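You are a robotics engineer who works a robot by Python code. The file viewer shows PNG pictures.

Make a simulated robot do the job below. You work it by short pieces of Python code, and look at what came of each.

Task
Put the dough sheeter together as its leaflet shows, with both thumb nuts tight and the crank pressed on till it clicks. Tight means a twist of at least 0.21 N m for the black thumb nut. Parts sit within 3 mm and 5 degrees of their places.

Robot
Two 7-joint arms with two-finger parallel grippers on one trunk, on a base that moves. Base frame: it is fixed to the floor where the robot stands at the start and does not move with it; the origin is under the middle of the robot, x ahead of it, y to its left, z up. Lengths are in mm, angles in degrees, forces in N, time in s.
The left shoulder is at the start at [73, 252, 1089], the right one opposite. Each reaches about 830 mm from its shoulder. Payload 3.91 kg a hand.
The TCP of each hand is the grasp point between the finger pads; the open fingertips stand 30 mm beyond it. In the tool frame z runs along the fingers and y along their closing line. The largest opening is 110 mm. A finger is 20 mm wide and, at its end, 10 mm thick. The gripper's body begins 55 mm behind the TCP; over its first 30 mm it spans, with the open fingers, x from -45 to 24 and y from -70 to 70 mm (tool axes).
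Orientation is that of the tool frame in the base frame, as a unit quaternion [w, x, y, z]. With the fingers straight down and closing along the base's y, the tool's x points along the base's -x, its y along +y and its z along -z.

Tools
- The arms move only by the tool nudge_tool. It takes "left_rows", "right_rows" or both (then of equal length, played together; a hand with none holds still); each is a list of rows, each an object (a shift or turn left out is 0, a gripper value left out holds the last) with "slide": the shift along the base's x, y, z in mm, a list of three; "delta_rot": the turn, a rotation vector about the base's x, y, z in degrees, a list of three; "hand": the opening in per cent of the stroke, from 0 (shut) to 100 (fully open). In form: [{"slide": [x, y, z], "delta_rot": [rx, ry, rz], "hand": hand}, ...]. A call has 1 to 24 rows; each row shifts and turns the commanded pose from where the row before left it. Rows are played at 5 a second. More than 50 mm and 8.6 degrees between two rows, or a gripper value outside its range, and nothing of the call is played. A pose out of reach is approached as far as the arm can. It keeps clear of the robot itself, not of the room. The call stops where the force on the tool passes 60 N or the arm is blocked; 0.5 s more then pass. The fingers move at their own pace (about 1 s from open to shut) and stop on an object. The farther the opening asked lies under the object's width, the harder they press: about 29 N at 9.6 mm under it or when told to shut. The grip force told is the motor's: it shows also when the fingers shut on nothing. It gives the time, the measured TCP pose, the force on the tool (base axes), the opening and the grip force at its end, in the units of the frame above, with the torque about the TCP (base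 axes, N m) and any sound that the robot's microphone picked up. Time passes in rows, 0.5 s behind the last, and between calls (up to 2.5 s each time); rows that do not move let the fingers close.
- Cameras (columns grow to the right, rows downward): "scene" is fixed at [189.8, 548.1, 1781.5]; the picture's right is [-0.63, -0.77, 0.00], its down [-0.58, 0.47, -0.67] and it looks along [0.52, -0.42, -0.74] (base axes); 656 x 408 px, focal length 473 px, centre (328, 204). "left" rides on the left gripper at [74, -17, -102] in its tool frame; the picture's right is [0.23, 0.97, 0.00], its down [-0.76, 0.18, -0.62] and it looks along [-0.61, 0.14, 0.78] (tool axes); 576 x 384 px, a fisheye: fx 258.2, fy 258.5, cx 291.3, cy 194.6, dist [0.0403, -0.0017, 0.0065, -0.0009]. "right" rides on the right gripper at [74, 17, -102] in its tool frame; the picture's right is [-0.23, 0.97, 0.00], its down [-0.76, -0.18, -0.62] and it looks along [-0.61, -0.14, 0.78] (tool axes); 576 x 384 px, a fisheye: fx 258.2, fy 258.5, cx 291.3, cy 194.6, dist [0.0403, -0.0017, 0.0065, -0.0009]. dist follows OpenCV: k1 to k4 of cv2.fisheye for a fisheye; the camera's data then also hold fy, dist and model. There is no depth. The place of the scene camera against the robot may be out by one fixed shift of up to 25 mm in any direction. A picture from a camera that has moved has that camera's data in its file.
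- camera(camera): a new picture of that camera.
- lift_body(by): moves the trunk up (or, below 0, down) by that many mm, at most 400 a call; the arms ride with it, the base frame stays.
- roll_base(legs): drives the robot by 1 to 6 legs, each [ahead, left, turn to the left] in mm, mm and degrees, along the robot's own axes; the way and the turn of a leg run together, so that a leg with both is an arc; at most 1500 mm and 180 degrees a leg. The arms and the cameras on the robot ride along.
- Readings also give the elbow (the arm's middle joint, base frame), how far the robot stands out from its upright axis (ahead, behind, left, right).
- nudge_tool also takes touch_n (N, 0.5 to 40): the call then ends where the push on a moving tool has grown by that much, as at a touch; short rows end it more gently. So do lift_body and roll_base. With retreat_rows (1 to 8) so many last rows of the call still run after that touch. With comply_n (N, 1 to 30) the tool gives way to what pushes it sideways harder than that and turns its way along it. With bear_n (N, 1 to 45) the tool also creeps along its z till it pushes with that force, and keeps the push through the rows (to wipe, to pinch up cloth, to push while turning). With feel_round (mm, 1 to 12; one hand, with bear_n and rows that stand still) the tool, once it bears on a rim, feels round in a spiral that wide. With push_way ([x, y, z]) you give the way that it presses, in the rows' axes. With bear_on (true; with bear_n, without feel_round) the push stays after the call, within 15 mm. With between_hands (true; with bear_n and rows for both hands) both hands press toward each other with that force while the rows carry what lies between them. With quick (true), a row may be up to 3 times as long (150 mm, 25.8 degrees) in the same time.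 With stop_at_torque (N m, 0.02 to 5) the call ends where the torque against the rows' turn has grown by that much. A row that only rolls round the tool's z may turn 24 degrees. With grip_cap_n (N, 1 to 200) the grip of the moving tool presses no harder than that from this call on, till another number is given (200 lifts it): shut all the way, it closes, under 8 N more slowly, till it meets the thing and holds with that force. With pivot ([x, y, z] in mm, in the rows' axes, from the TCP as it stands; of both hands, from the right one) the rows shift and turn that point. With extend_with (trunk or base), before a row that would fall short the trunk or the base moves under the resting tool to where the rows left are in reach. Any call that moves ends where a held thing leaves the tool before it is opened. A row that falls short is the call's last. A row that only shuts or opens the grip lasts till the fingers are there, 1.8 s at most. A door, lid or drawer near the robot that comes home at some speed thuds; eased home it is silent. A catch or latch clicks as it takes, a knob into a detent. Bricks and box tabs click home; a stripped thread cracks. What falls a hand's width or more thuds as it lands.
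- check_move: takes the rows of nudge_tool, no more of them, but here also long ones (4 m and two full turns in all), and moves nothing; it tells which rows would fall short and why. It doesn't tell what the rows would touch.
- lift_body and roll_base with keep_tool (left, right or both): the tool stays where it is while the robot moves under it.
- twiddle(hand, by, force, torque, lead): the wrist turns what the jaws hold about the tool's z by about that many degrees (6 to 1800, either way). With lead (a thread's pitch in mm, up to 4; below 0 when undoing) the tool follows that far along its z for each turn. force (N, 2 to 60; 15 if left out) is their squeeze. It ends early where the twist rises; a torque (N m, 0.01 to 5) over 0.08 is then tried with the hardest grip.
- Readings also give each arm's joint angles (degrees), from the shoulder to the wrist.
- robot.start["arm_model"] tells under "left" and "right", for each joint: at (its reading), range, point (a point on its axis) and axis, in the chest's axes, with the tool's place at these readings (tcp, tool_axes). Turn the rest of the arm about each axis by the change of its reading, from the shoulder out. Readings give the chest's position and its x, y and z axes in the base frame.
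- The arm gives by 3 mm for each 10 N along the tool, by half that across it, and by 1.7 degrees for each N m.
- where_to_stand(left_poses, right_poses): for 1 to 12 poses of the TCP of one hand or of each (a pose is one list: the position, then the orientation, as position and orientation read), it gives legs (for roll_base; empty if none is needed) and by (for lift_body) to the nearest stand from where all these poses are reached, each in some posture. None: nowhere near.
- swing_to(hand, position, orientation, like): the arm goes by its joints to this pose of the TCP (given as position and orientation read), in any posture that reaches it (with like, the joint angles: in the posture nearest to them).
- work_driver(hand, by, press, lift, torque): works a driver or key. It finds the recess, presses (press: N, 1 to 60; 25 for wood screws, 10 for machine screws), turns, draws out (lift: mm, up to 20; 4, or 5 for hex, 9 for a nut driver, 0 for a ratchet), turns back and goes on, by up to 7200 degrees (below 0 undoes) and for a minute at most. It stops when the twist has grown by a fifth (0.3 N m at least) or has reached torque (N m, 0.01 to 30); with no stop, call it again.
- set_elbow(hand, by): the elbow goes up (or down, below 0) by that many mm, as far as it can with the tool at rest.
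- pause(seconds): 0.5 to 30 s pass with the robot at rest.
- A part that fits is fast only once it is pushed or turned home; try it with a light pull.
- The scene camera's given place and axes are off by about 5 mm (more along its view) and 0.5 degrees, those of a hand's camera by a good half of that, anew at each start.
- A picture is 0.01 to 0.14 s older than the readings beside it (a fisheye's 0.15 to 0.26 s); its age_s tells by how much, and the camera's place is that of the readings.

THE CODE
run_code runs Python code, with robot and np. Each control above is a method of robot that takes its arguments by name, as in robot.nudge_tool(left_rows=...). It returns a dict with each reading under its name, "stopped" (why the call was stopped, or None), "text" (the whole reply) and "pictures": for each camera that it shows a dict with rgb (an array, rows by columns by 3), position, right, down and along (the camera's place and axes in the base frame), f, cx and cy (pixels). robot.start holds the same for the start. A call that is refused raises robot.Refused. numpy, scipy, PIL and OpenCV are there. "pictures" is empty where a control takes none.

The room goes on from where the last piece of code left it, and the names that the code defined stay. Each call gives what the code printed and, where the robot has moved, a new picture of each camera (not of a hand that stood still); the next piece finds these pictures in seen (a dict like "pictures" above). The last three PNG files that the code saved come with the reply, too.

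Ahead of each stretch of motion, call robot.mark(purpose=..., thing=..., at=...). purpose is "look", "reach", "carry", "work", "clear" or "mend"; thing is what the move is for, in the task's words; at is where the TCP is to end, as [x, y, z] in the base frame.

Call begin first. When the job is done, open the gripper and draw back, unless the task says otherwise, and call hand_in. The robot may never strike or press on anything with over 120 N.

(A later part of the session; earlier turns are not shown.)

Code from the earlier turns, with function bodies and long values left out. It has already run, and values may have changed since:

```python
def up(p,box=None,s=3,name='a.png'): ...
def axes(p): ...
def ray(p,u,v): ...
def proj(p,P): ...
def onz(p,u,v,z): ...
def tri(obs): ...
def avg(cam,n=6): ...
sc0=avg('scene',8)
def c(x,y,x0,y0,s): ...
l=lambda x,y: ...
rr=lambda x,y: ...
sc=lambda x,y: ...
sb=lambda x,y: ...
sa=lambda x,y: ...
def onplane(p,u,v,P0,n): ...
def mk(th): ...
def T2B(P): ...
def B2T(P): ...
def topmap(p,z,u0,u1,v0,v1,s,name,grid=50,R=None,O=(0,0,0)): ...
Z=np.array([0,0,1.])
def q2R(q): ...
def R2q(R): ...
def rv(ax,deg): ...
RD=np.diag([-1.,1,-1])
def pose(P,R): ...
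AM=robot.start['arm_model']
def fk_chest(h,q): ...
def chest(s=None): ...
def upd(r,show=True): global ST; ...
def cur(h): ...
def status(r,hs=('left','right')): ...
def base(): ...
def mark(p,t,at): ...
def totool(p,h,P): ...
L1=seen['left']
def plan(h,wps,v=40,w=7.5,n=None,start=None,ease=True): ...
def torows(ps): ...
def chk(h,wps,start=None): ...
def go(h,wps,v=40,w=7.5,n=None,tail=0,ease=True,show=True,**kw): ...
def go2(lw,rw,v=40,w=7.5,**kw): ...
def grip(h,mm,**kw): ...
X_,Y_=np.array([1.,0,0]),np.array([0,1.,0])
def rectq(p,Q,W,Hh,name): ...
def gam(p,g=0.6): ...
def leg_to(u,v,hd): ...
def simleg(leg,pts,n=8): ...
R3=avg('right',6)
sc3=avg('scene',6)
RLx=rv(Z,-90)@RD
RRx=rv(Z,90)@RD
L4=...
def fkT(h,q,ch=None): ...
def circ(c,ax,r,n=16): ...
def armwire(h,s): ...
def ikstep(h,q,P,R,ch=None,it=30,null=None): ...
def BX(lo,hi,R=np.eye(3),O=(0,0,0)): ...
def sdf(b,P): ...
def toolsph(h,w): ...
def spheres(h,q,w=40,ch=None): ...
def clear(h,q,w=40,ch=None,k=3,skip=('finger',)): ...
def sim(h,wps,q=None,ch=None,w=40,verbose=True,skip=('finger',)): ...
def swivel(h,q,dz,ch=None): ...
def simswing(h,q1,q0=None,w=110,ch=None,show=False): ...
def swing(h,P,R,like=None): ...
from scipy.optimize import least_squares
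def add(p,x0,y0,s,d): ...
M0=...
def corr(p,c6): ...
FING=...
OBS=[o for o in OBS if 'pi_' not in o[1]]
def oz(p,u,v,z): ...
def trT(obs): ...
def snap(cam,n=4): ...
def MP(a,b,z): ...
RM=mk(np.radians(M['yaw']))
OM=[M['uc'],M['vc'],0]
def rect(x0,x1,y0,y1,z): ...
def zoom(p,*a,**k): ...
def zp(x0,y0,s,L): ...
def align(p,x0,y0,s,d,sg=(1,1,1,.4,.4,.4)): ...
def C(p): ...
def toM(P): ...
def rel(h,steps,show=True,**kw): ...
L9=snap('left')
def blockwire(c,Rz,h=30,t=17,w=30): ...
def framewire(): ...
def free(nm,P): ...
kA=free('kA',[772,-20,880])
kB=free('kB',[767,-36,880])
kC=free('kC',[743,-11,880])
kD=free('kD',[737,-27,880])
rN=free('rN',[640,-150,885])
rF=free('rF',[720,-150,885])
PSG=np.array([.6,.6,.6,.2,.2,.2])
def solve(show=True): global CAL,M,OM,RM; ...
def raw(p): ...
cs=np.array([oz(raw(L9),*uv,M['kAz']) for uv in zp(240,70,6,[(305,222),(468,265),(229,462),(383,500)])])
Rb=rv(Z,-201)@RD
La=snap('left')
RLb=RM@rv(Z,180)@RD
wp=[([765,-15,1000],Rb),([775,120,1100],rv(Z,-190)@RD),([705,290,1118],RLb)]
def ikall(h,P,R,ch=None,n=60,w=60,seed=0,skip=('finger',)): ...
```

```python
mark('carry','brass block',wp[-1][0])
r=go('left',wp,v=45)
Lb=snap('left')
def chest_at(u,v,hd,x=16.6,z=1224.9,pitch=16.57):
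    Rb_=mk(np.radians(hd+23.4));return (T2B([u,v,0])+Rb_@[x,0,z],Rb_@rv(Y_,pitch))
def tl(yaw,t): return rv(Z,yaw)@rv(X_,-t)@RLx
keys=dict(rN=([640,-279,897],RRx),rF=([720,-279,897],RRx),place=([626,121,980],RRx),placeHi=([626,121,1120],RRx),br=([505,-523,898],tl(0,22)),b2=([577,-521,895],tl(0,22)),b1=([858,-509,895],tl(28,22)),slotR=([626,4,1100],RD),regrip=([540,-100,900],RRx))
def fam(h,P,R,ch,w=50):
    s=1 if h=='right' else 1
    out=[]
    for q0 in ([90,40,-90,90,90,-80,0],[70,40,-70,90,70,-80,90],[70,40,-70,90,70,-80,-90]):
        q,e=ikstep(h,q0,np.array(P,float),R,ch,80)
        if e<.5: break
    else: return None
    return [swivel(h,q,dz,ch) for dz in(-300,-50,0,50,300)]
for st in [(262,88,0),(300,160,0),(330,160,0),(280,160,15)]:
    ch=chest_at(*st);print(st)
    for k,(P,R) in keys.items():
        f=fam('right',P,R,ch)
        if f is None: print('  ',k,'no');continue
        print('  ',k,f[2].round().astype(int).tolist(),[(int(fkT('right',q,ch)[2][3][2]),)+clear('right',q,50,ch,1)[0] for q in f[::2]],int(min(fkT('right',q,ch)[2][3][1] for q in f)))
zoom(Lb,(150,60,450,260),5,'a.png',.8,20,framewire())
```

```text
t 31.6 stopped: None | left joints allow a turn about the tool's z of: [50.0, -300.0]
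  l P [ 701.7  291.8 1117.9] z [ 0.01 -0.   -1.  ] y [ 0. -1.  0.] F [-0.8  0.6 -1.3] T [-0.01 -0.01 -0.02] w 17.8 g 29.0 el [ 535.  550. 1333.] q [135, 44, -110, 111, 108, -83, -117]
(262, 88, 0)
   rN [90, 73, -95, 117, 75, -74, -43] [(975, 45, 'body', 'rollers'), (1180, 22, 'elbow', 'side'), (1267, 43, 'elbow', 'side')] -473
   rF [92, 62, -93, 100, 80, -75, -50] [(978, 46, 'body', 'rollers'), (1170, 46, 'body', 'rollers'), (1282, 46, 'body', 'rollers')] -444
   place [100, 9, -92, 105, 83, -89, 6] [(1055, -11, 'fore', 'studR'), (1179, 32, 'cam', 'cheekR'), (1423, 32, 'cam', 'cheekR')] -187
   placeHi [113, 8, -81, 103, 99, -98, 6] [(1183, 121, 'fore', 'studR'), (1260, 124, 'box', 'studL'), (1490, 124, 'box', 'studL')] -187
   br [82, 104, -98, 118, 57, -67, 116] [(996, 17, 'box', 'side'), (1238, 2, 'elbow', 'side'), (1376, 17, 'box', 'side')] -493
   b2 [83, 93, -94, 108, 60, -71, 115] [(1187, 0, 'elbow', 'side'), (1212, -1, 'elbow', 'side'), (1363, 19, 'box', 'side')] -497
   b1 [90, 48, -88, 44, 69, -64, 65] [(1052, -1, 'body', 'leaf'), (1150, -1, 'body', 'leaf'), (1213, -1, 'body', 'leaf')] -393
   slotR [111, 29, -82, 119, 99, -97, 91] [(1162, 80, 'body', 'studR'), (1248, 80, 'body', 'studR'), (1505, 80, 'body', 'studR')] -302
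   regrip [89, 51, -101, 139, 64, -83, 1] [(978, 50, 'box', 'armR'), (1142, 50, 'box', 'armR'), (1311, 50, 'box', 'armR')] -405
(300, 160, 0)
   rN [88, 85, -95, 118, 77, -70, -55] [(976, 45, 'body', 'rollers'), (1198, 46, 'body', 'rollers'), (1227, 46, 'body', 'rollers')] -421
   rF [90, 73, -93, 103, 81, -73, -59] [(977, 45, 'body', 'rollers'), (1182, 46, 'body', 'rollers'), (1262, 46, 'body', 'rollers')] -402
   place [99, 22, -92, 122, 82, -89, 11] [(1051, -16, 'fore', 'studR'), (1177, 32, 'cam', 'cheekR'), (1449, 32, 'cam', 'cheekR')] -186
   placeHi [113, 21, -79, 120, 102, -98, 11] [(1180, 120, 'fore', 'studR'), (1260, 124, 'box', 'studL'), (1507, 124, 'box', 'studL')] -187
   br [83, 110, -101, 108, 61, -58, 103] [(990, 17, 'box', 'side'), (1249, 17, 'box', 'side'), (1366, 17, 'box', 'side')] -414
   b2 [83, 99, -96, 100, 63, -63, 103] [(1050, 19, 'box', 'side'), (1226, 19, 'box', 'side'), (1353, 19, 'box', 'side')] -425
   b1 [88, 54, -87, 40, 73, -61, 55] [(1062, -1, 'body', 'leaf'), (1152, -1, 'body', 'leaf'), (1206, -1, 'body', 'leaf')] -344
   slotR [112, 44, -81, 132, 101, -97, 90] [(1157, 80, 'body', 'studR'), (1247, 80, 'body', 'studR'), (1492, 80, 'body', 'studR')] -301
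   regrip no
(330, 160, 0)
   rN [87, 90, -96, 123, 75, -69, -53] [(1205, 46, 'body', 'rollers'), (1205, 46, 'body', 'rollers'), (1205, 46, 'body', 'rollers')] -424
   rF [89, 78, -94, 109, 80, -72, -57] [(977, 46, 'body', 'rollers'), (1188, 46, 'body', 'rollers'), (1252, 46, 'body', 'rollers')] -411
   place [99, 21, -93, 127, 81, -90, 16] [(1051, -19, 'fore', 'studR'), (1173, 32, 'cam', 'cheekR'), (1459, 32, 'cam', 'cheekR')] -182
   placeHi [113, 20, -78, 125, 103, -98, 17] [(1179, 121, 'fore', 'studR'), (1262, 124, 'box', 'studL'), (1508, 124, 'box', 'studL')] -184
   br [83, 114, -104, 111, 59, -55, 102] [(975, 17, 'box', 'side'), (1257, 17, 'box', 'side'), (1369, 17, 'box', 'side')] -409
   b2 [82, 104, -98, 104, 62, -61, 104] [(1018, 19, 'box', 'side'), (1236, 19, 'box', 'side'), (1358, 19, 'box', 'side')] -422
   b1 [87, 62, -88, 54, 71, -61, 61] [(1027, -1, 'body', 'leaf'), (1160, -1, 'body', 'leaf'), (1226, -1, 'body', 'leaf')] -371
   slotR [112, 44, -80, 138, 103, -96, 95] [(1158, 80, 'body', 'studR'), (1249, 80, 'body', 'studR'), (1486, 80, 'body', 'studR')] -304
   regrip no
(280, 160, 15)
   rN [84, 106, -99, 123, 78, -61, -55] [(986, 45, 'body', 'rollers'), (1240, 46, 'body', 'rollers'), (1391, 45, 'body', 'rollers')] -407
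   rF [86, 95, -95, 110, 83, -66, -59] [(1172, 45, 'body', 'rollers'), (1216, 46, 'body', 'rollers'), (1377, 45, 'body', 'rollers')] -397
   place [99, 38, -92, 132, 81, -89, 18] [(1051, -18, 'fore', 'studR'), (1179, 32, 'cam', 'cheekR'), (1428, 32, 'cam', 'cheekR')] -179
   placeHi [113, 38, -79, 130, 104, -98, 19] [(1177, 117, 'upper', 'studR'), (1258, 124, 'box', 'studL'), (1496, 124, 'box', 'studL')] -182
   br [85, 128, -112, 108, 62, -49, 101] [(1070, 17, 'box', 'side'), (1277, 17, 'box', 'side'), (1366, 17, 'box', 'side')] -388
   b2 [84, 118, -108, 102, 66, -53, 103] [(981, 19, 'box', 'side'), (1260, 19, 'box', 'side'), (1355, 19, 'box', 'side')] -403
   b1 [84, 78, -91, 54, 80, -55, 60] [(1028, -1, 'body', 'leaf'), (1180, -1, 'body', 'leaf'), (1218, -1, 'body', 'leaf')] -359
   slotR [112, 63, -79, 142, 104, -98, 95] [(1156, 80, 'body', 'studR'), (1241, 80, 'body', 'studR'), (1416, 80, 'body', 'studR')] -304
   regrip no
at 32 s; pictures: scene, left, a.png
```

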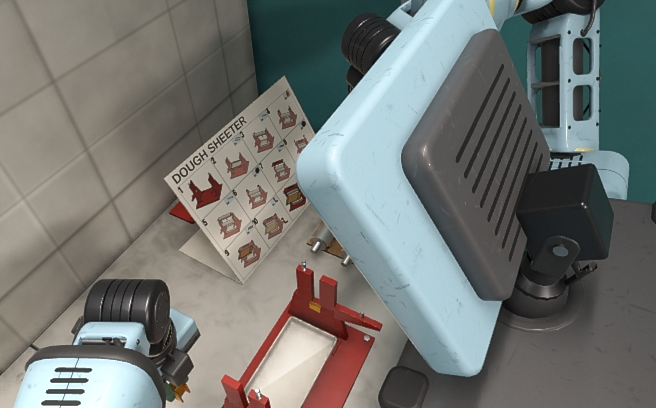

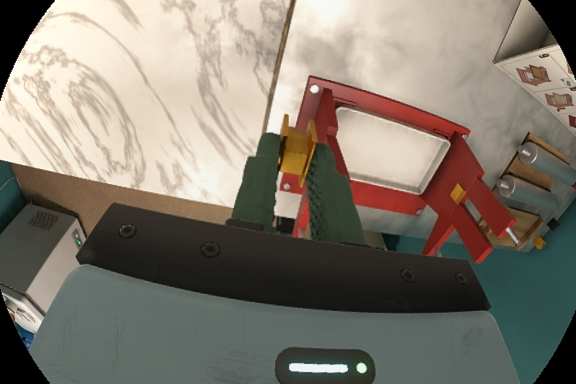

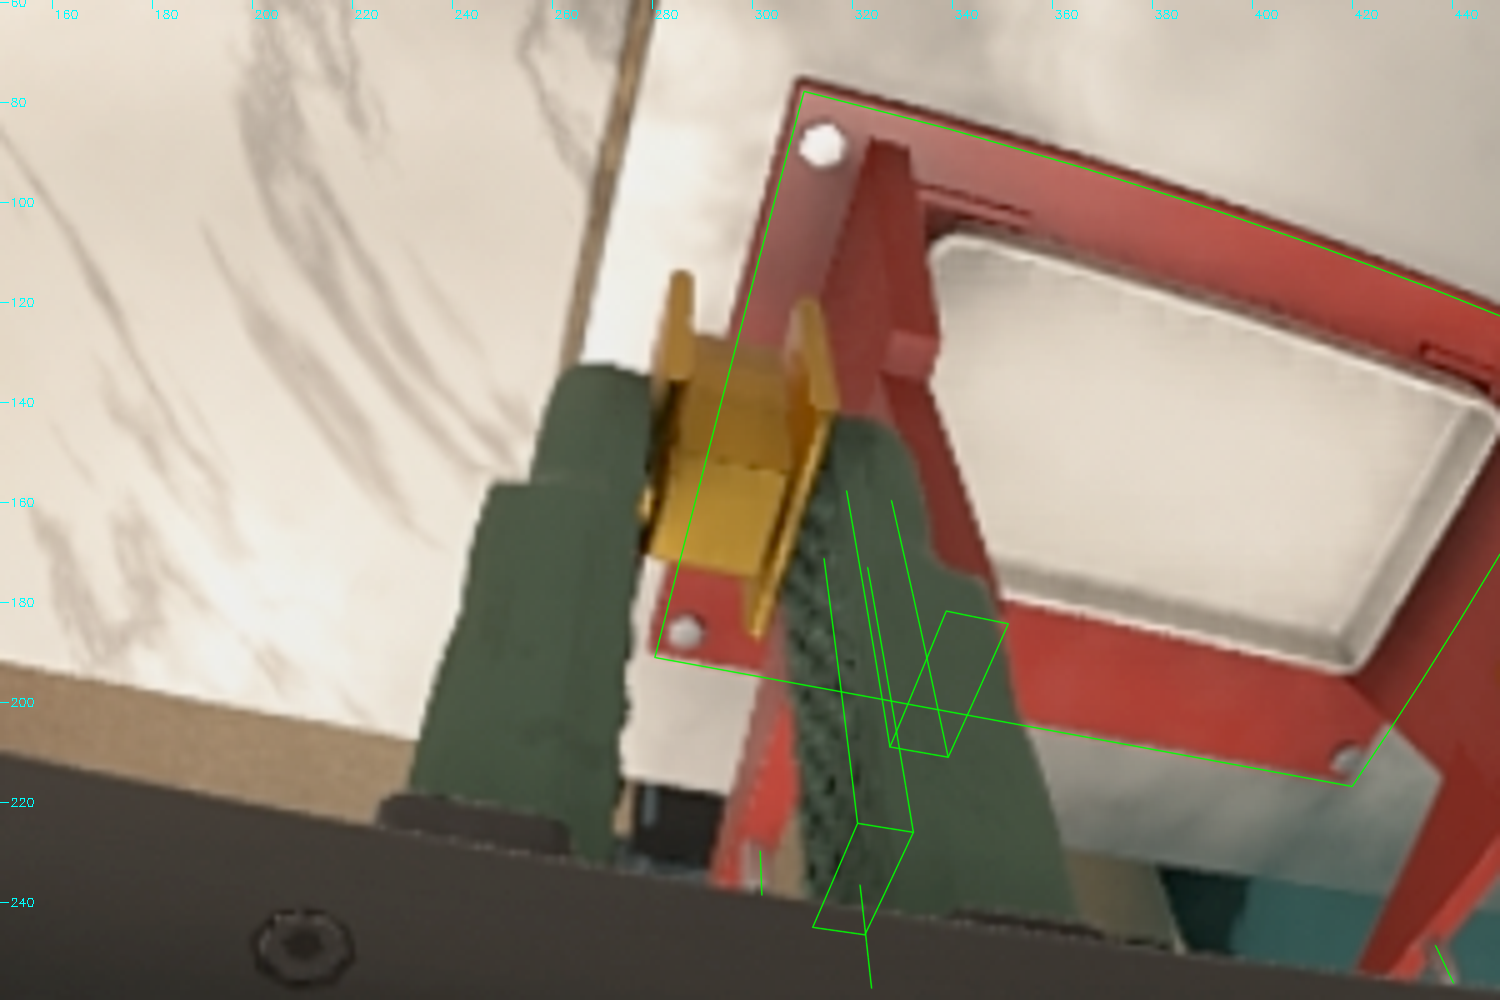

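```python
mark('reach','roller with the brass end',[640,-279,980])
r=upd(robot.roll_base(legs=[leg_to(270,152,0)]));print(base())
Rc=snap('right');Lc=snap('left')
topmap(C(Rc),879.5,590,780,-470,-120,4,'a.png',20)
topmap(C(sc0),879.5,590,780,-470,-120,4,'b.png',20)
for P in ([640,-279,980],[640,-250,1100],[660,-150,1200]):
  for q0 in ([100,75,-90,118,85,-80,-50],[100,75,-90,118,-95,80,130],[135,70,-130,118,85,-80,-50]):
    q,e=ikstep('right',q0,np.array(P,float),RRx,it=80);print(P,q.round(),round(e,1));simswing('right',q,show=True)
```

```text
t 33.2 stopped: None | 
  l P [ 709.6  356.5 1117.7] z [ 0.01 -0.   -1.  ] y [ 0.01 -1.    0.  ] F [-0.8 -0.1 -1.3] T [ 0.    0.   -0.04] w 17.8 g 28.8 el [ 537.  615. 1335.] q [135, 44, -110, 111, 108, -83, -117]
  r P [ 593.   -20.3 1270.2] z [ 0.  0. -1.] y [-0.  1.  0.] F [-0.1 -0.4  0.7] T [-0.03  0.03 -0.02] w 110.0 g 0.0 el [ 419. -275. 1478.] q [-4, 144, 54, 118, -38, 82, -121]
(array([272.54, 153.16]), 0.0)
[640, -279, 980] [ 99.  84. -91. 118.  85. -83. -56.] 0.1
   0.0 [ 594.  -20. 1271.] [ 421. -275. 1480.] (176, 'finger', 'studR')
   0.2 [ 647.  -43. 1336.] [ 333. -338. 1452.] (158, 'elbow', 'side')
   0.4 [ 721. -184. 1403.] [ 276. -388. 1384.] (107, 'elbow', 'side')
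   0.6 [ 759. -353. 1310.] [ 268. -420. 1301.] (75, 'elbow', 'side')
   0.8 [ 742. -366. 1104.] [ 307. -432. 1236.] (63, 'elbow', 'side')
   1.0 [ 640. -279.  980.] [ 372. -426. 1211.] (44, 'finger', 'rollers')
swing worst (44, 'finger', 'rollers')
[640, -279, 980] [ 99.  84. -91. 118. -95.  83. 124.] 0.1
   0.0 [ 594.  -20. 1271.] [ 421. -275. 1480.] (176, 'finger', 'studR')
   0.2 [ 621. -177. 1277.] [ 333. -338. 1452.] (158, 'elbow', 'side')
   0.4 [ 606. -297. 1228.] [ 276. -388. 1384.] (107, 'elbow', 'side')
   0.6 [ 598. -342. 1134.] [ 268. -420. 1301.] (75, 'elbow', 'side')
   0.8 [ 615. -321. 1042.] [ 307. -432. 1236.] (63, 'elbow', 'side')
   1.0 [ 640. -279.  980.] [ 372. -426. 1211.] (44, 'finger', 'rollers')
swing worst (44, 'finger', 'rollers')
[640, -279, 980] [ 136.   82. -131.  118.   88.  -78.  -55.] 0.1
   0.0 [ 594.  -20. 1271.] [ 421. -275. 1480.] (176, 'finger', 'studR')
   0.2 [ 645.  -75. 1344.] [ 305. -342. 1449.] (154, 'elbow', 'side')
   0.4 [ 702. -238. 1399.] [ 241. -394. 1361.] (101, 'elbow', 'side')
   0.6 [ 744. -377. 1278.] [ 250. -425. 1267.] (71, 'elbow', 'side')
   0.8 [ 745. -342. 1078.] [ 311. -433. 1218.] (63, 'elbow', 'side')
   1.0 [ 640. -279.  980.] [ 376. -425. 1237.] (45, 'finger', 'rollers')
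swing worst (42, 'finger', 'rollers')
[640, -250, 1100] [ 112.   80.  -83.  120.   97. -100.  -50.] 0.0
   0.0 [ 594.  -20. 1271.] [ 421. -275. 1480.] (176, 'finger', 'studR')
   0.2 [ 642.  -30. 1366.] [ 322. -340. 1451.] (156, 'elbow', 'side')
   0.4 [ 704. -182. 1467.] [ 264. -391. 1376.] (104, 'elbow', 'side')
   0.6 [ 741. -352. 1380.] [ 266. -423. 1291.] (73, 'elbow', 'side')
   0.8 [ 737. -339. 1190.] [ 318. -432. 1234.] (63, 'elbow', 'side')
   1.0 [ 640. -250. 1100.] [ 390. -422. 1232.] (73, 'elbow', 'side')
swing worst (63, 'elbow', 'side')
[640, -250, 1100] [112.  80. -83. 120. -83. 100. 130.] 0.0
   0.0 [ 594.  -20. 1271.] [ 421. -275. 1480.] (176, 'finger', 'studR')
   0.2 [ 603. -172. 1293.] [ 322. -340. 1451.] (156, 'elbow', 'side')
   0.4 [ 580. -278. 1258.] [ 264. -391. 1376.] (104, 'elbow', 'side')
   0.6 [ 578. -313. 1187.] [ 266. -423. 1291.] (73, 'elbow', 'side')
   0.8 [ 605. -289. 1126.] [ 318. -432. 1234.] (63, 'elbow', 'side')
   1.0 [ 640. -250. 1100.] [ 390. -422. 1232.] (73, 'elbow', 'side')
swing worst (63, 'elbow', 'side')
[640, -250, 1100] [ 148.   79. -123.  120.  100.  -93.  -51.] 0.0
   0.0 [ 594.  -20. 1271.] [ 421. -275. 1480.] (176, 'finger', 'studR')
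   0.2 [ 639.  -63. 1372.] [ 295. -344. 1447.] (152, 'elbow', 'side')
   0.4 [ 686. -236. 1458.] [ 232. -397. 1351.] (99, 'elbow', 'side')
   0.6 [ 734. -372. 1346.] [ 253. -426. 1258.] (69, 'elbow', 'side')
   0.8 [ 747. -312. 1169.] [ 325. -432. 1225.] (63, 'elbow', 'side')
   1.0 [ 640. -250. 1100.] [ 384. -420. 1267.] (75, 'elbow', 'side')
swing worst (63, 'elbow', 'side')
[660, -150, 1200] [ 122.   61.  -77.  115.  109. -110.  -32.] 0.1
   0.0 [ 594.  -20. 1271.] [ 421. -275. 1480.] (176, 'finger', 'studR')
   0.2 [ 638.  -34. 1400.] [ 315. -355. 1435.] (141, 'elbow', 'side')
   0.4 [ 692. -207. 1512.] [ 273. -409. 1338.] (86, 'elbow', 'side')
   0.6 [ 757. -334. 1409.] [ 312. -431. 1250.] (64, 'elbow', 'side')
   0.8 [ 771. -238. 1248.] [ 402. -419. 1223.] (76, 'elbow', 'side')
   1.0 [ 660. -150. 1200.] [ 484. -376. 1275.] (119, 'elbow', 'side')
swing worst (64, 'elbow', 'side')
[660, -150, 1200] [122.  61. -77. 115. -71. 110. 148.] 0.1
   0.0 [ 594.  -20. 1271.] [ 421. -275. 1480.] (176, 'finger', 'studR')
   0.2 [ 594. -172. 1306.] [ 315. -355. 1435.] (141, 'elbow', 'side')
   0.4 [ 575. -262. 1272.] [ 273. -409. 1338.] (86, 'elbow', 'side')
   0.6 [ 592. -265. 1215.] [ 312. -431. 1250.] (64, 'elbow', 'side')
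   0.8 [ 631. -210. 1188.] [ 402. -419. 1223.] (76, 'elbow', 'side')
   1.0 [ 660. -150. 1200.] [ 484. -376. 1275.] (119, 'elbow', 'side')
swing worst (64, 'elbow', 'side')
[660, -150, 1200] [ 152.   60. -115.  115.  116.  -95.  -38.] 0.0
   0.0 [ 594.  -20. 1271.] [ 421. -275. 1480.] (176, 'finger', 'studR')
   0.2 [ 633.  -61. 1397.] [ 295. -358. 1431.] (138, 'elbow', 'side')
   0.4 [ 683. -233. 1490.] [ 256. -413. 1320.] (82, 'elbow', 'side')
   0.6 [ 768. -312. 1384.] [ 315. -432. 1239.] (63, 'elbow', 'side')
   0.8 [ 783. -191. 1243.] [ 409. -415. 1251.] (80, 'elbow', 'side')
   1.0 [ 660. -150. 1200.] [ 450. -372. 1348.] (123, 'elbow', 'side')
swing worst (63, 'elbow', 'side')
at 33 s; pictures: scene, right, left, a.png, b.png
```

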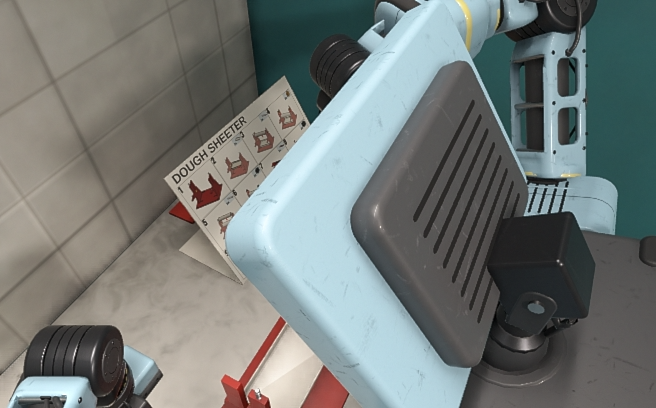

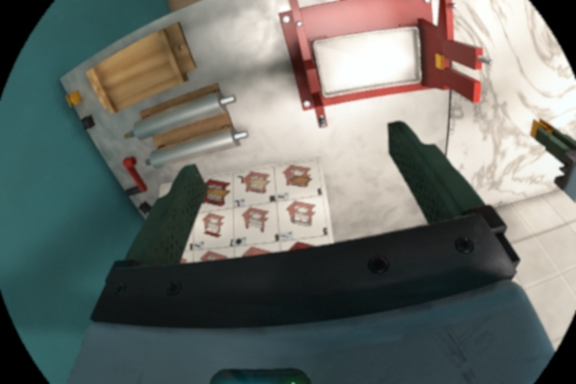

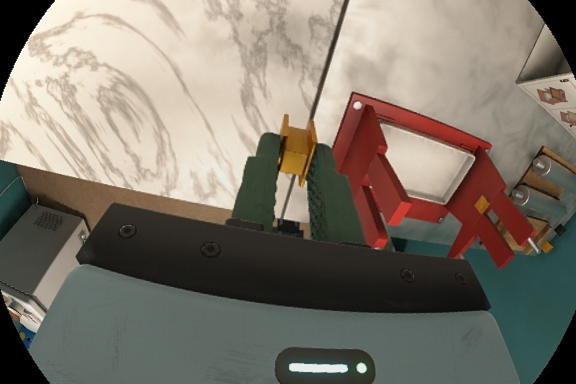

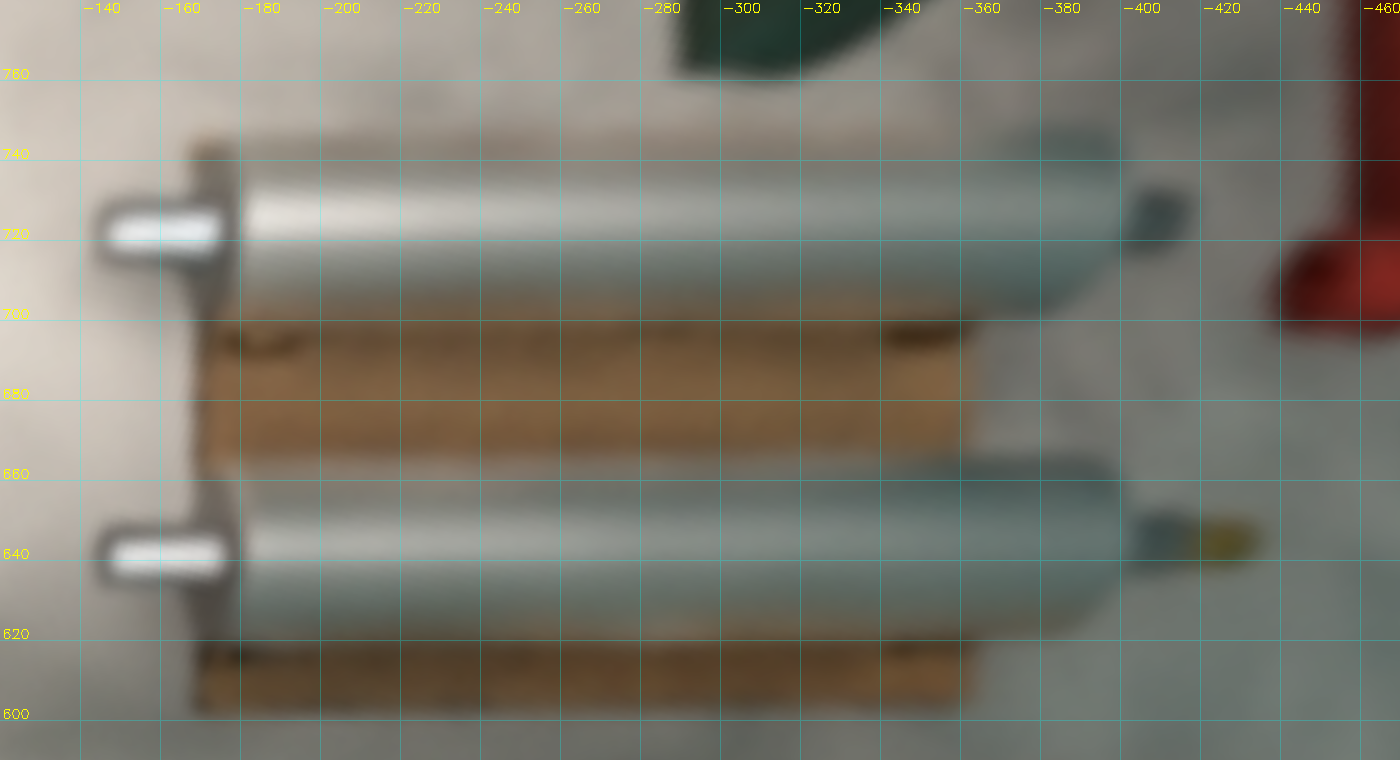

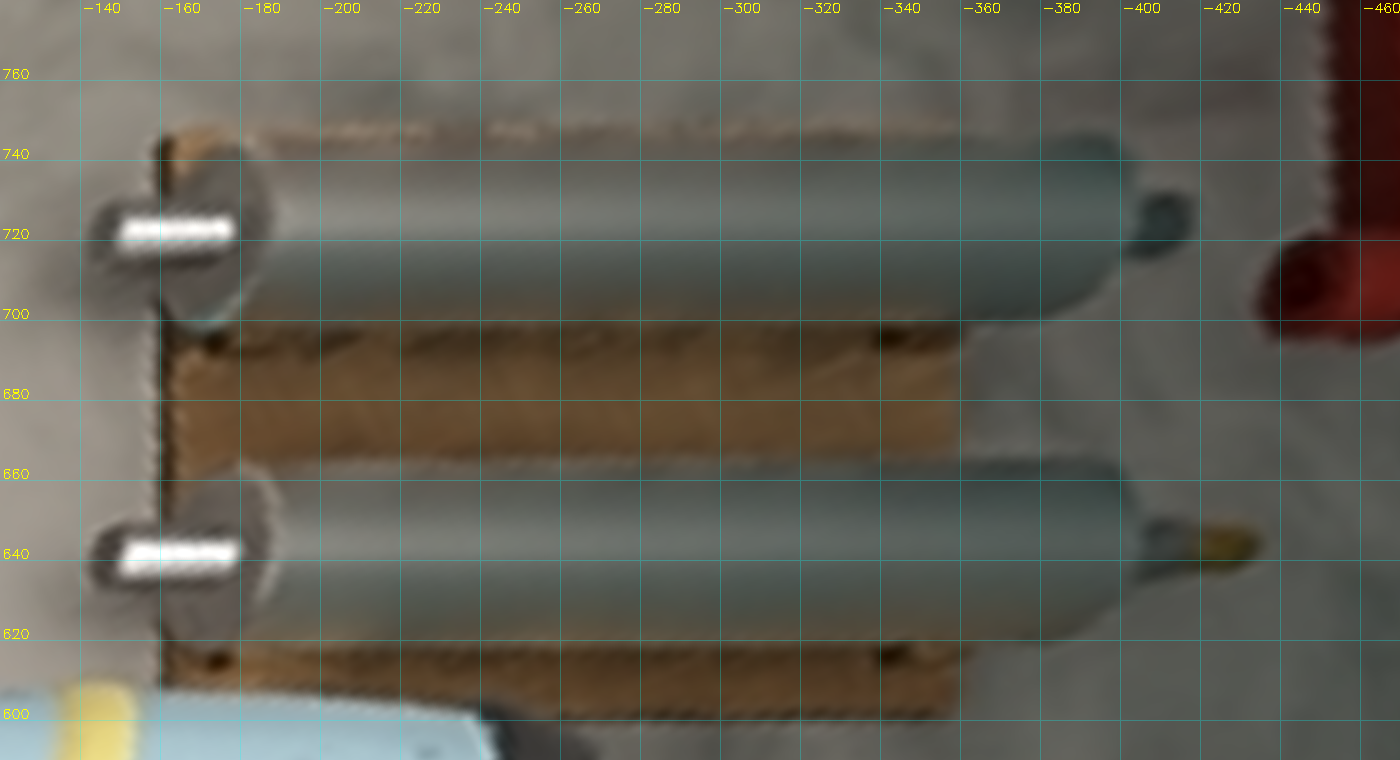

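```python
Rr=rv(Z,.6)@RLx;Pp=np.array([642,-280,1000.])
q,e=ikstep('right',[110,80,-100,118,-95,80,-56],Pp,Rr,it=80);print(q,e)
if simswing('right',q,show=True)>35:
    r=swing('right',Pp,Rr,q)
    Rd=snap('right',6)
def rollerwire(c,ax,L=212,r=22,La=266,ra=8,tip=True):
    c=np.array(c,float);out=[circ(c+s*ax*L/2,ax,r) for s in(-1,1)]+[circ(c+s*ax*La/2,ax,ra) for s in(-1,1)]
    if tip: out.append(circ(c-ax*152,ax,5))
    return out
axr=rv(Z,.6)@Y_
W=rollerwire([641.5,-280.5,879.5],axr)+rollerwire([722,-280,879.5],axr,tip=False)
zoom(Rd,(100,0,480,260),4,'a.png',.8,20,W);zoom(L9,(410,100,576,300),6,'b.png',.8,10,W);zoom(sc0,(295,165,410,280),10,'c.png',.8,10,W)
```

```text
[ 110.69   83.86 -100.03  117.89  -92.28   84.65  -56.53] 0.005949825260761902
   0.0 [ 594.  -20. 1271.] [ 421. -275. 1480.] (176, 'finger', 'studR')
   0.2 [ 617. -183. 1283.] [ 324. -338. 1452.] (157, 'elbow', 'side')
   0.4 [ 597. -303. 1233.] [ 264. -389. 1379.] (106, 'elbow', 'side')
   0.6 [ 592. -343. 1139.] [ 259. -421. 1294.] (74, 'elbow', 'side')
   0.8 [ 614. -317. 1052.] [ 304. -433. 1232.] (63, 'elbow', 'side')
   1.0 [ 642. -280. 1000.] [ 372. -426. 1220.] (64, 'finger', 'rollers')
swing worst (63, 'elbow', 'side')
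t 38.6 stopped: None | 
  r P [ 641.8 -279.4 1000.7] z [ 0. -0. -1.] y [1.   0.01 0.  ] F [-0.1  0.5 -1. ] T [ 0.01 -0.01 -0.01] w 110.0 g 0.0 el [ 371. -426. 1217.] q [104, 84, -93, 118, -93, 86, -56]
at 39 s; pictures: scene, right, a.png, b.png, c.png
```

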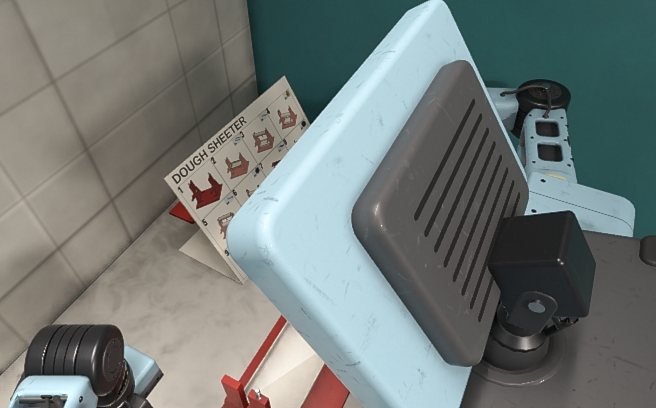

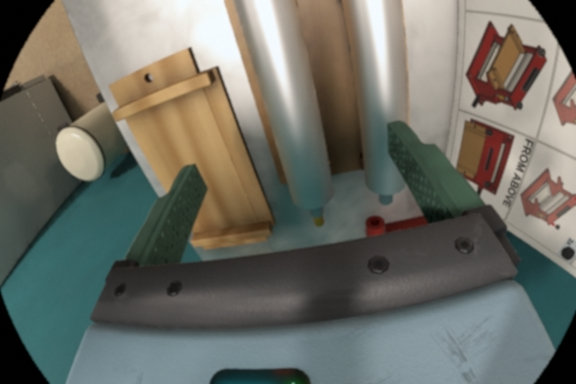

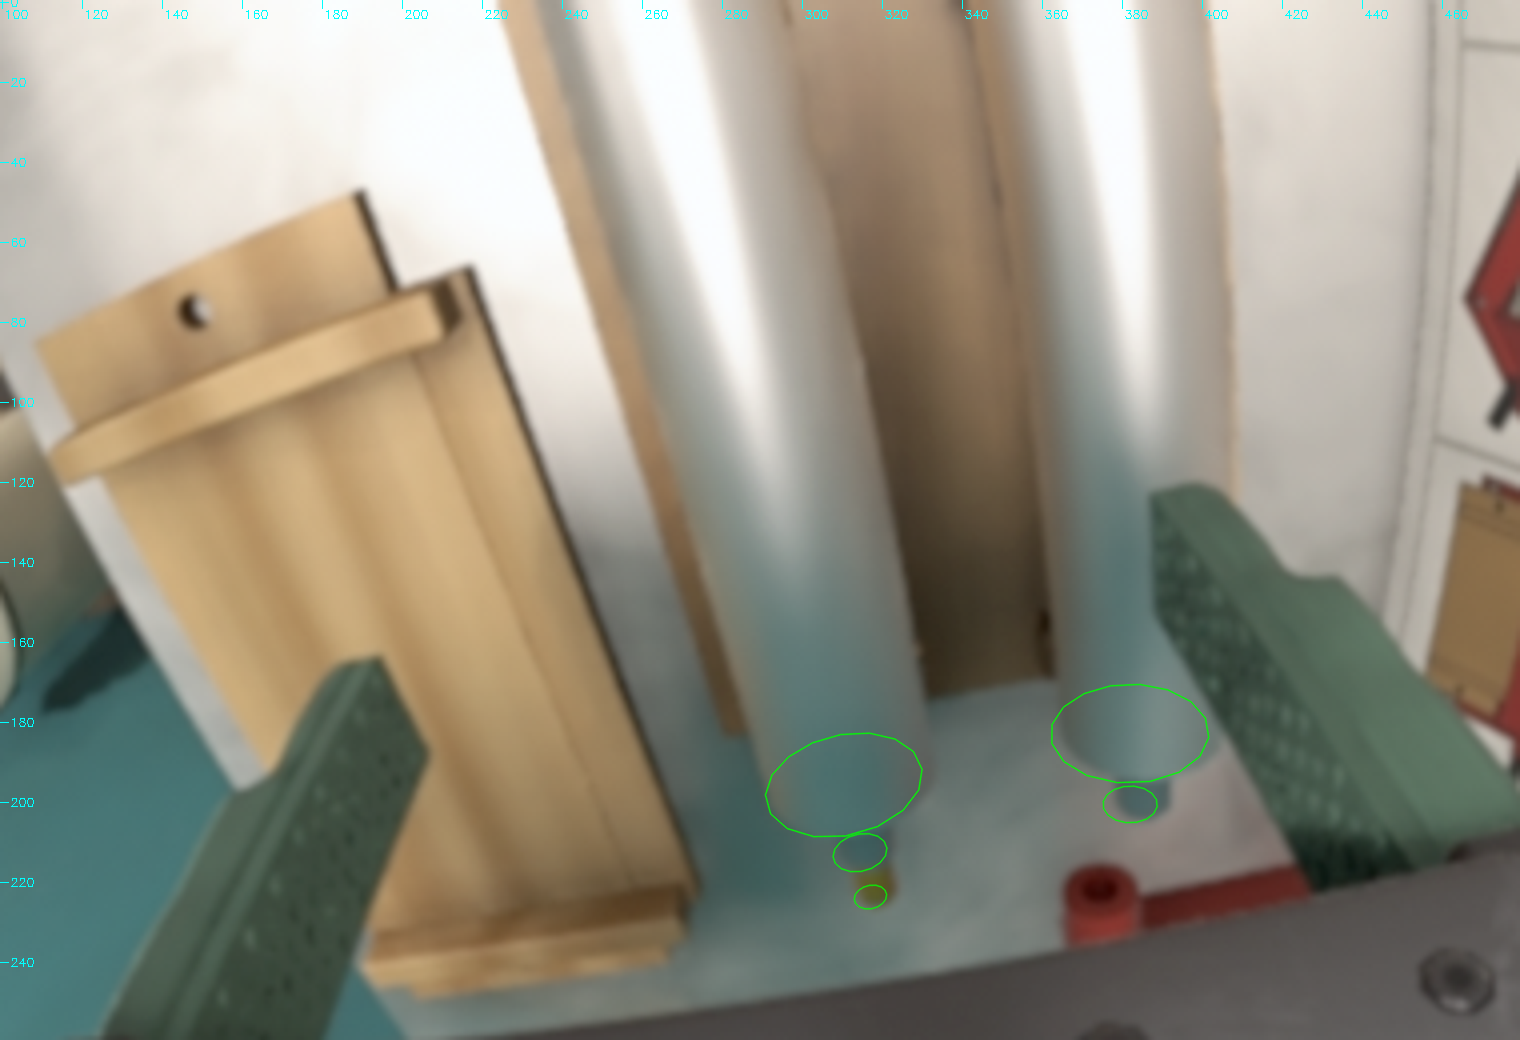

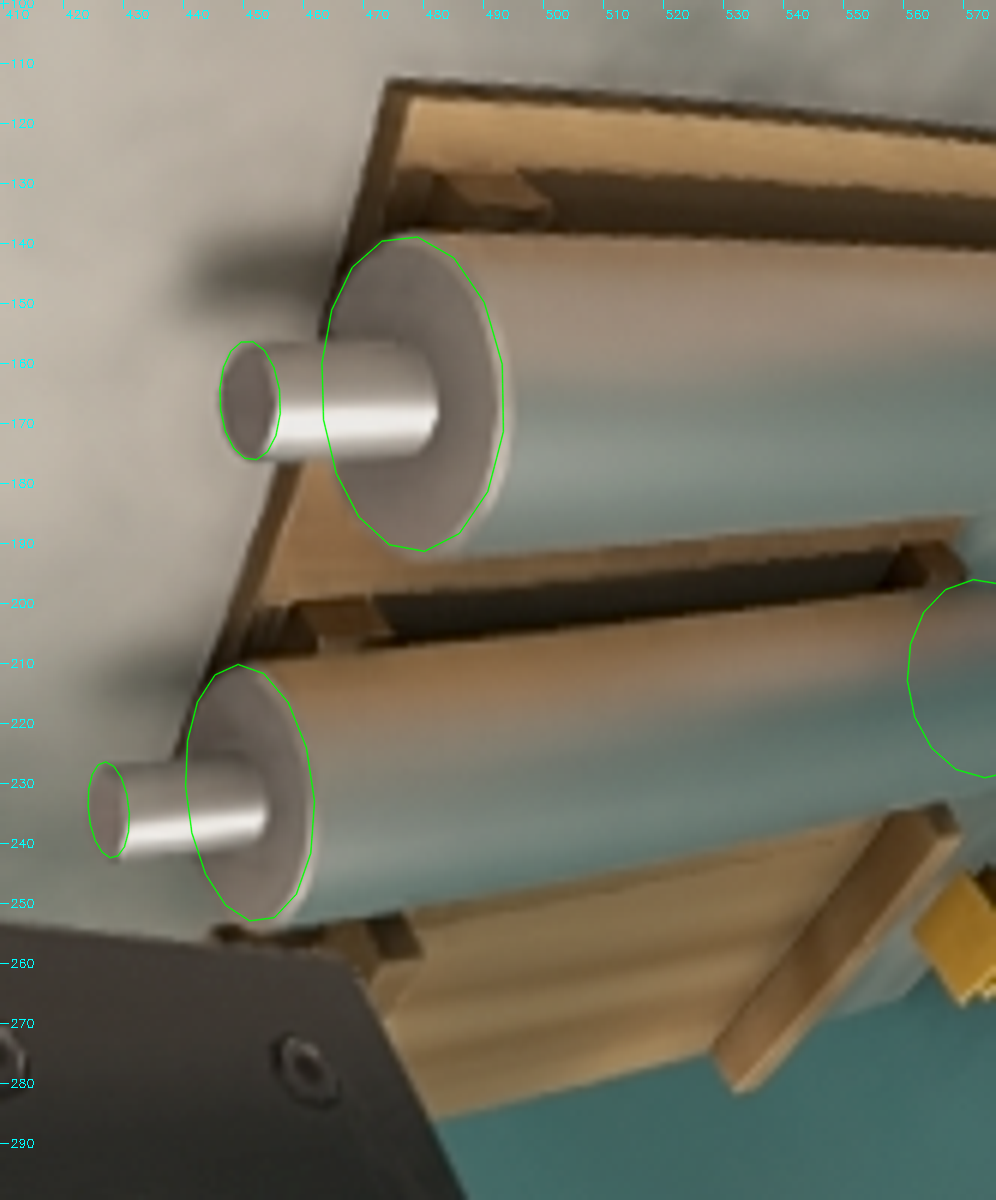

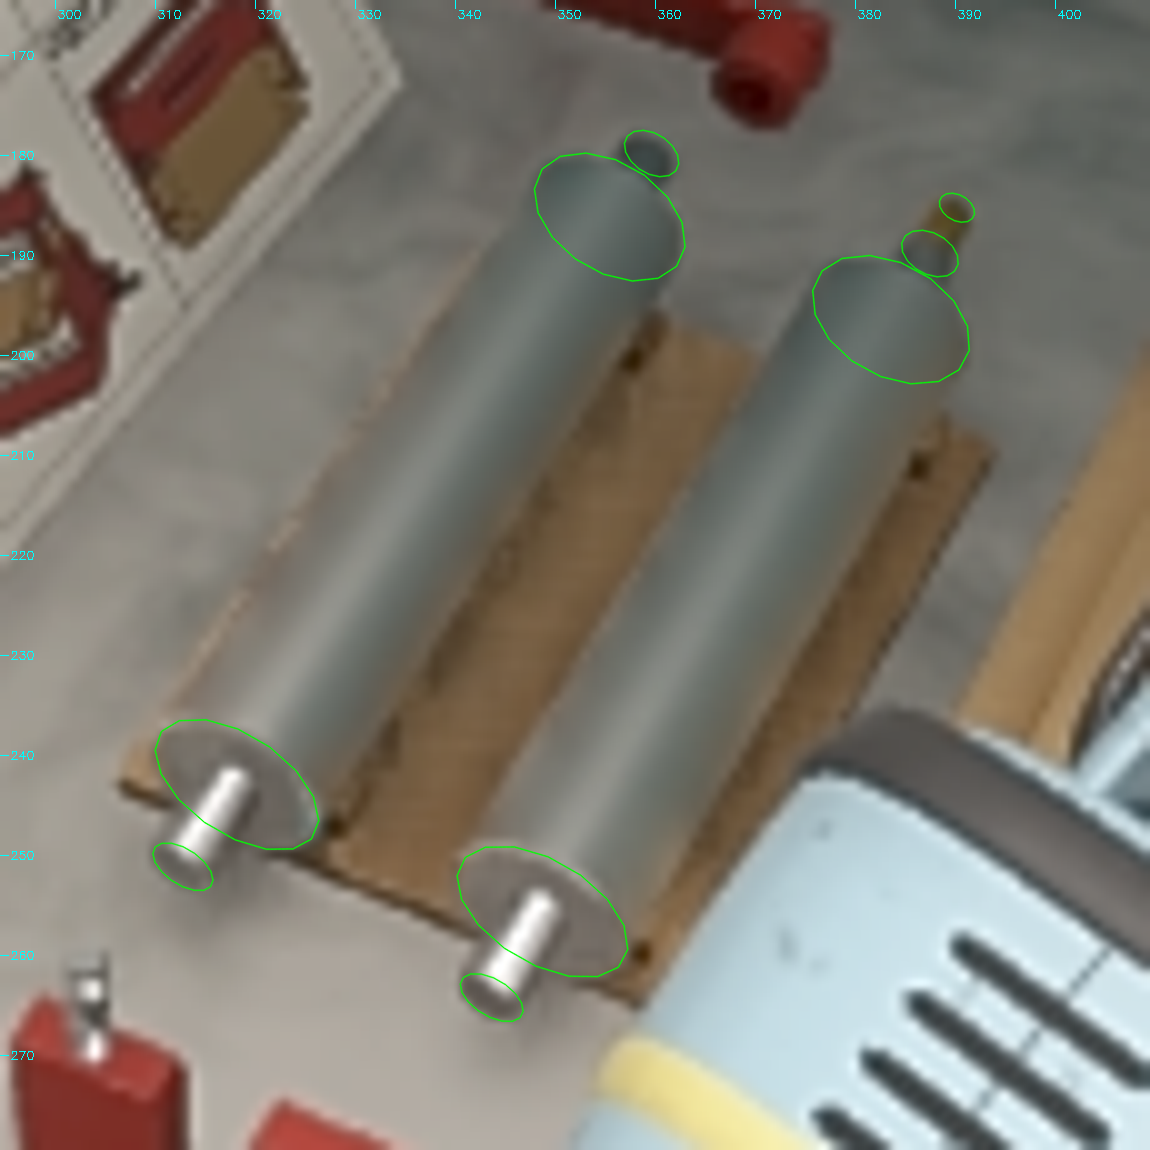

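```python
mark('reach','roller with the brass end',[643,-280.5,897])
r=go('right',[([643,-280.5,945],Rr,62),([643,-280.5,896],Rr,62)],v=22)
Re=snap('right')
r=grip('right',0)
Pg,Rg_=cur('right')
mark('carry','roller with the brass end',MP(0,0,982))
r=go('right',[([643,-275,960],Rr)],v=20)
Rf=snap('right')
Rp=RM@RLx
q=sim('right',[([638,-200,1110],Rp),([630,-130,1130],Rp),(MP(0,-30,1130),Rp),(MP(0,0,1120),Rp),(MP(0,0,1085),Rp),(MP(0,0,982),Rp)],w=45)
```

```text
t 40.2 stopped: None | right joints allow a turn about the tool's z of: [220.0, -110.0]
  r P [ 643.3 -280.6  895. ] z [ 0. -0. -1.] y [1.   0.01 0.  ] F [-0.3  0.8  1.3] T [-0.01  0.02  0.  ] w 62.6 g 0.1 el [ 387. -421. 1192.] q [92, 80, -99, 112, -102, 70, -56]
t 41.3 stopped: None | right joints allow a turn about the tool's z of: [220.0, -110.0]
  r P [ 642.9 -280.8  895. ] z [-0.01  0.   -1.  ] y [ 1.    0.01 -0.01] F [-2.9 -0.5  0.2] T [0.1  0.01 0.01] w 44.7 g 29.8 el [ 387. -421. 1192.] q [92, 80, -98, 112, -101, 70, -56]
t 42.8 stopped: None | right joints allow a turn about the tool's z of: [220.0, -110.0]
  r P [ 643.9 -276.3  960. ] z [ 0.  0. -1.] y [1.   0.01 0.  ] F [ 0.9 -0.2 -9. ] T [-0.03 -0.03  0.  ] w 44.7 g 28.9 el [ 379. -425. 1204.] q [97, 82, -93, 117, -97, 80, -56]
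r [638.0, -200.0, 1110.0] q [112, 75, -81, 124, -81, 101, -40] err 0.0 el [423.0, -412.0, 1236.0] path (71, 'elbow', 'side') end [(84, 'elbow', 'side'), (169, 'cam', 'studR')]
r [630.0, -130.0, 1130.0] q [115, 65, -80, 127, -76, 102, -26] err 0.0 el [474.0, -387.0, 1250.0] path (86, 'elbow', 'side') end [(109, 'elbow', 'side'), (155, 'cam', 'studR')]
r [626.0, 91.0, 1130.0] q [117, 25, -83, 117, -76, 96, 3] err 0.0 el [615.0, -215.0, 1281.0] path (110, 'body', 'studR') end [(118, 'box', 'studR'), (142, 'box', 'cheekR')]
r [626.0, 121.0, 1120.0] q [116, 20, -84, 114, -78, 95, 5] err 0.2 el [625.0, -186.0, 1279.0] path (119, 'box', 'studR') end [(123, 'box', 'studR'), (136, 'body', 'studL')]
r [626.0, 121.0, 1085.0] q [113, 20, -87, 116, -82, 92, 5] err 0.0 el [627.0, -187.0, 1260.0] path (95, 'box', 'studR') end [(95, 'box', 'studR'), (113, 'body', 'studL')]
r [626.0, 121.0, 982.0] q [104, 20, -96, 116, -95, 85, 6] err 0.0 el [630.0, -186.0, 1203.0] path (34, 'cam', 'cheekL') end [(34, 'cam', 'cheekL'), (37, 'cam', 'studL')]
at 43 s; pictures: scene, right
```

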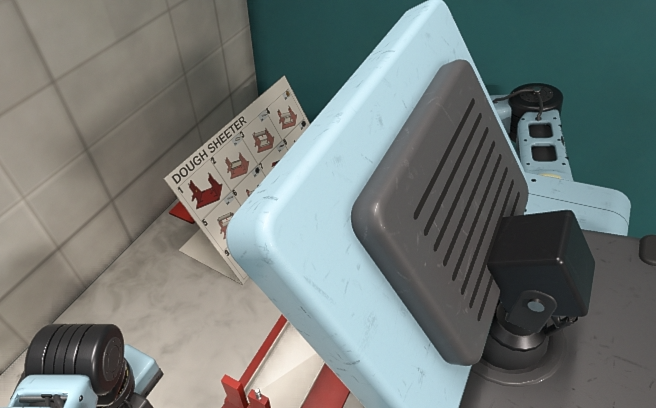

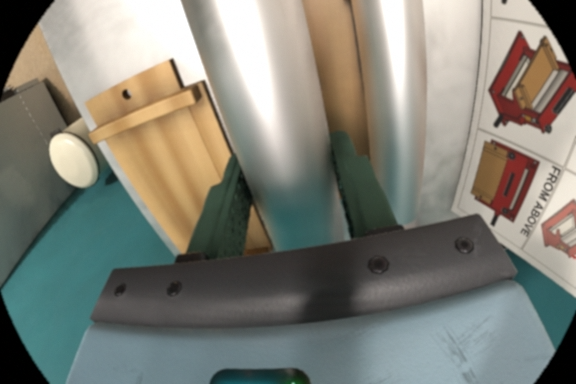

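```python
r=go('right',[([640,-235,1070],Rp),([632,-160,1125],Rp),(MP(0,-30,1128),Rp),(MP(0,0,1118),Rp),(MP(0,0,1092),Rp)],v=35)
Lg=snap('left',6);scg=snap('scene');Rg2=snap('right')
P,R=cur('right');print(toM(P))
W=rollerwire(P+R@[0,0,15.5],R[:,0],210,22.5)
zoom(Lg,(350,130,576,300),6.5,'a.png',.8,10,W+framewire());zoom(Lg,(350,130,576,300),6.5,'b.png',.8,10);zoom(scg,(200,330,300,408),10,'c.png',.8,10,W+framewire())
```

```text
t 46.4 stopped: None | right joints allow a turn about the tool's z of: [200.0, -170.0]
  r P [ 625.9  122.3 1093.4] z [ 0.  0. -1.] y [1.   0.01 0.  ] F [-0.6 -0.1 -8.9] T [-0.05  0.02 -0.01] w 44.7 g 29.4 el [ 625. -183. 1280.] q [117, 20, -89, 116, -80, 90, 5]
[  -0.2     1.03 1093.4 ]
at 46 s; pictures: scene, right, a.png, b.png, c.png
```

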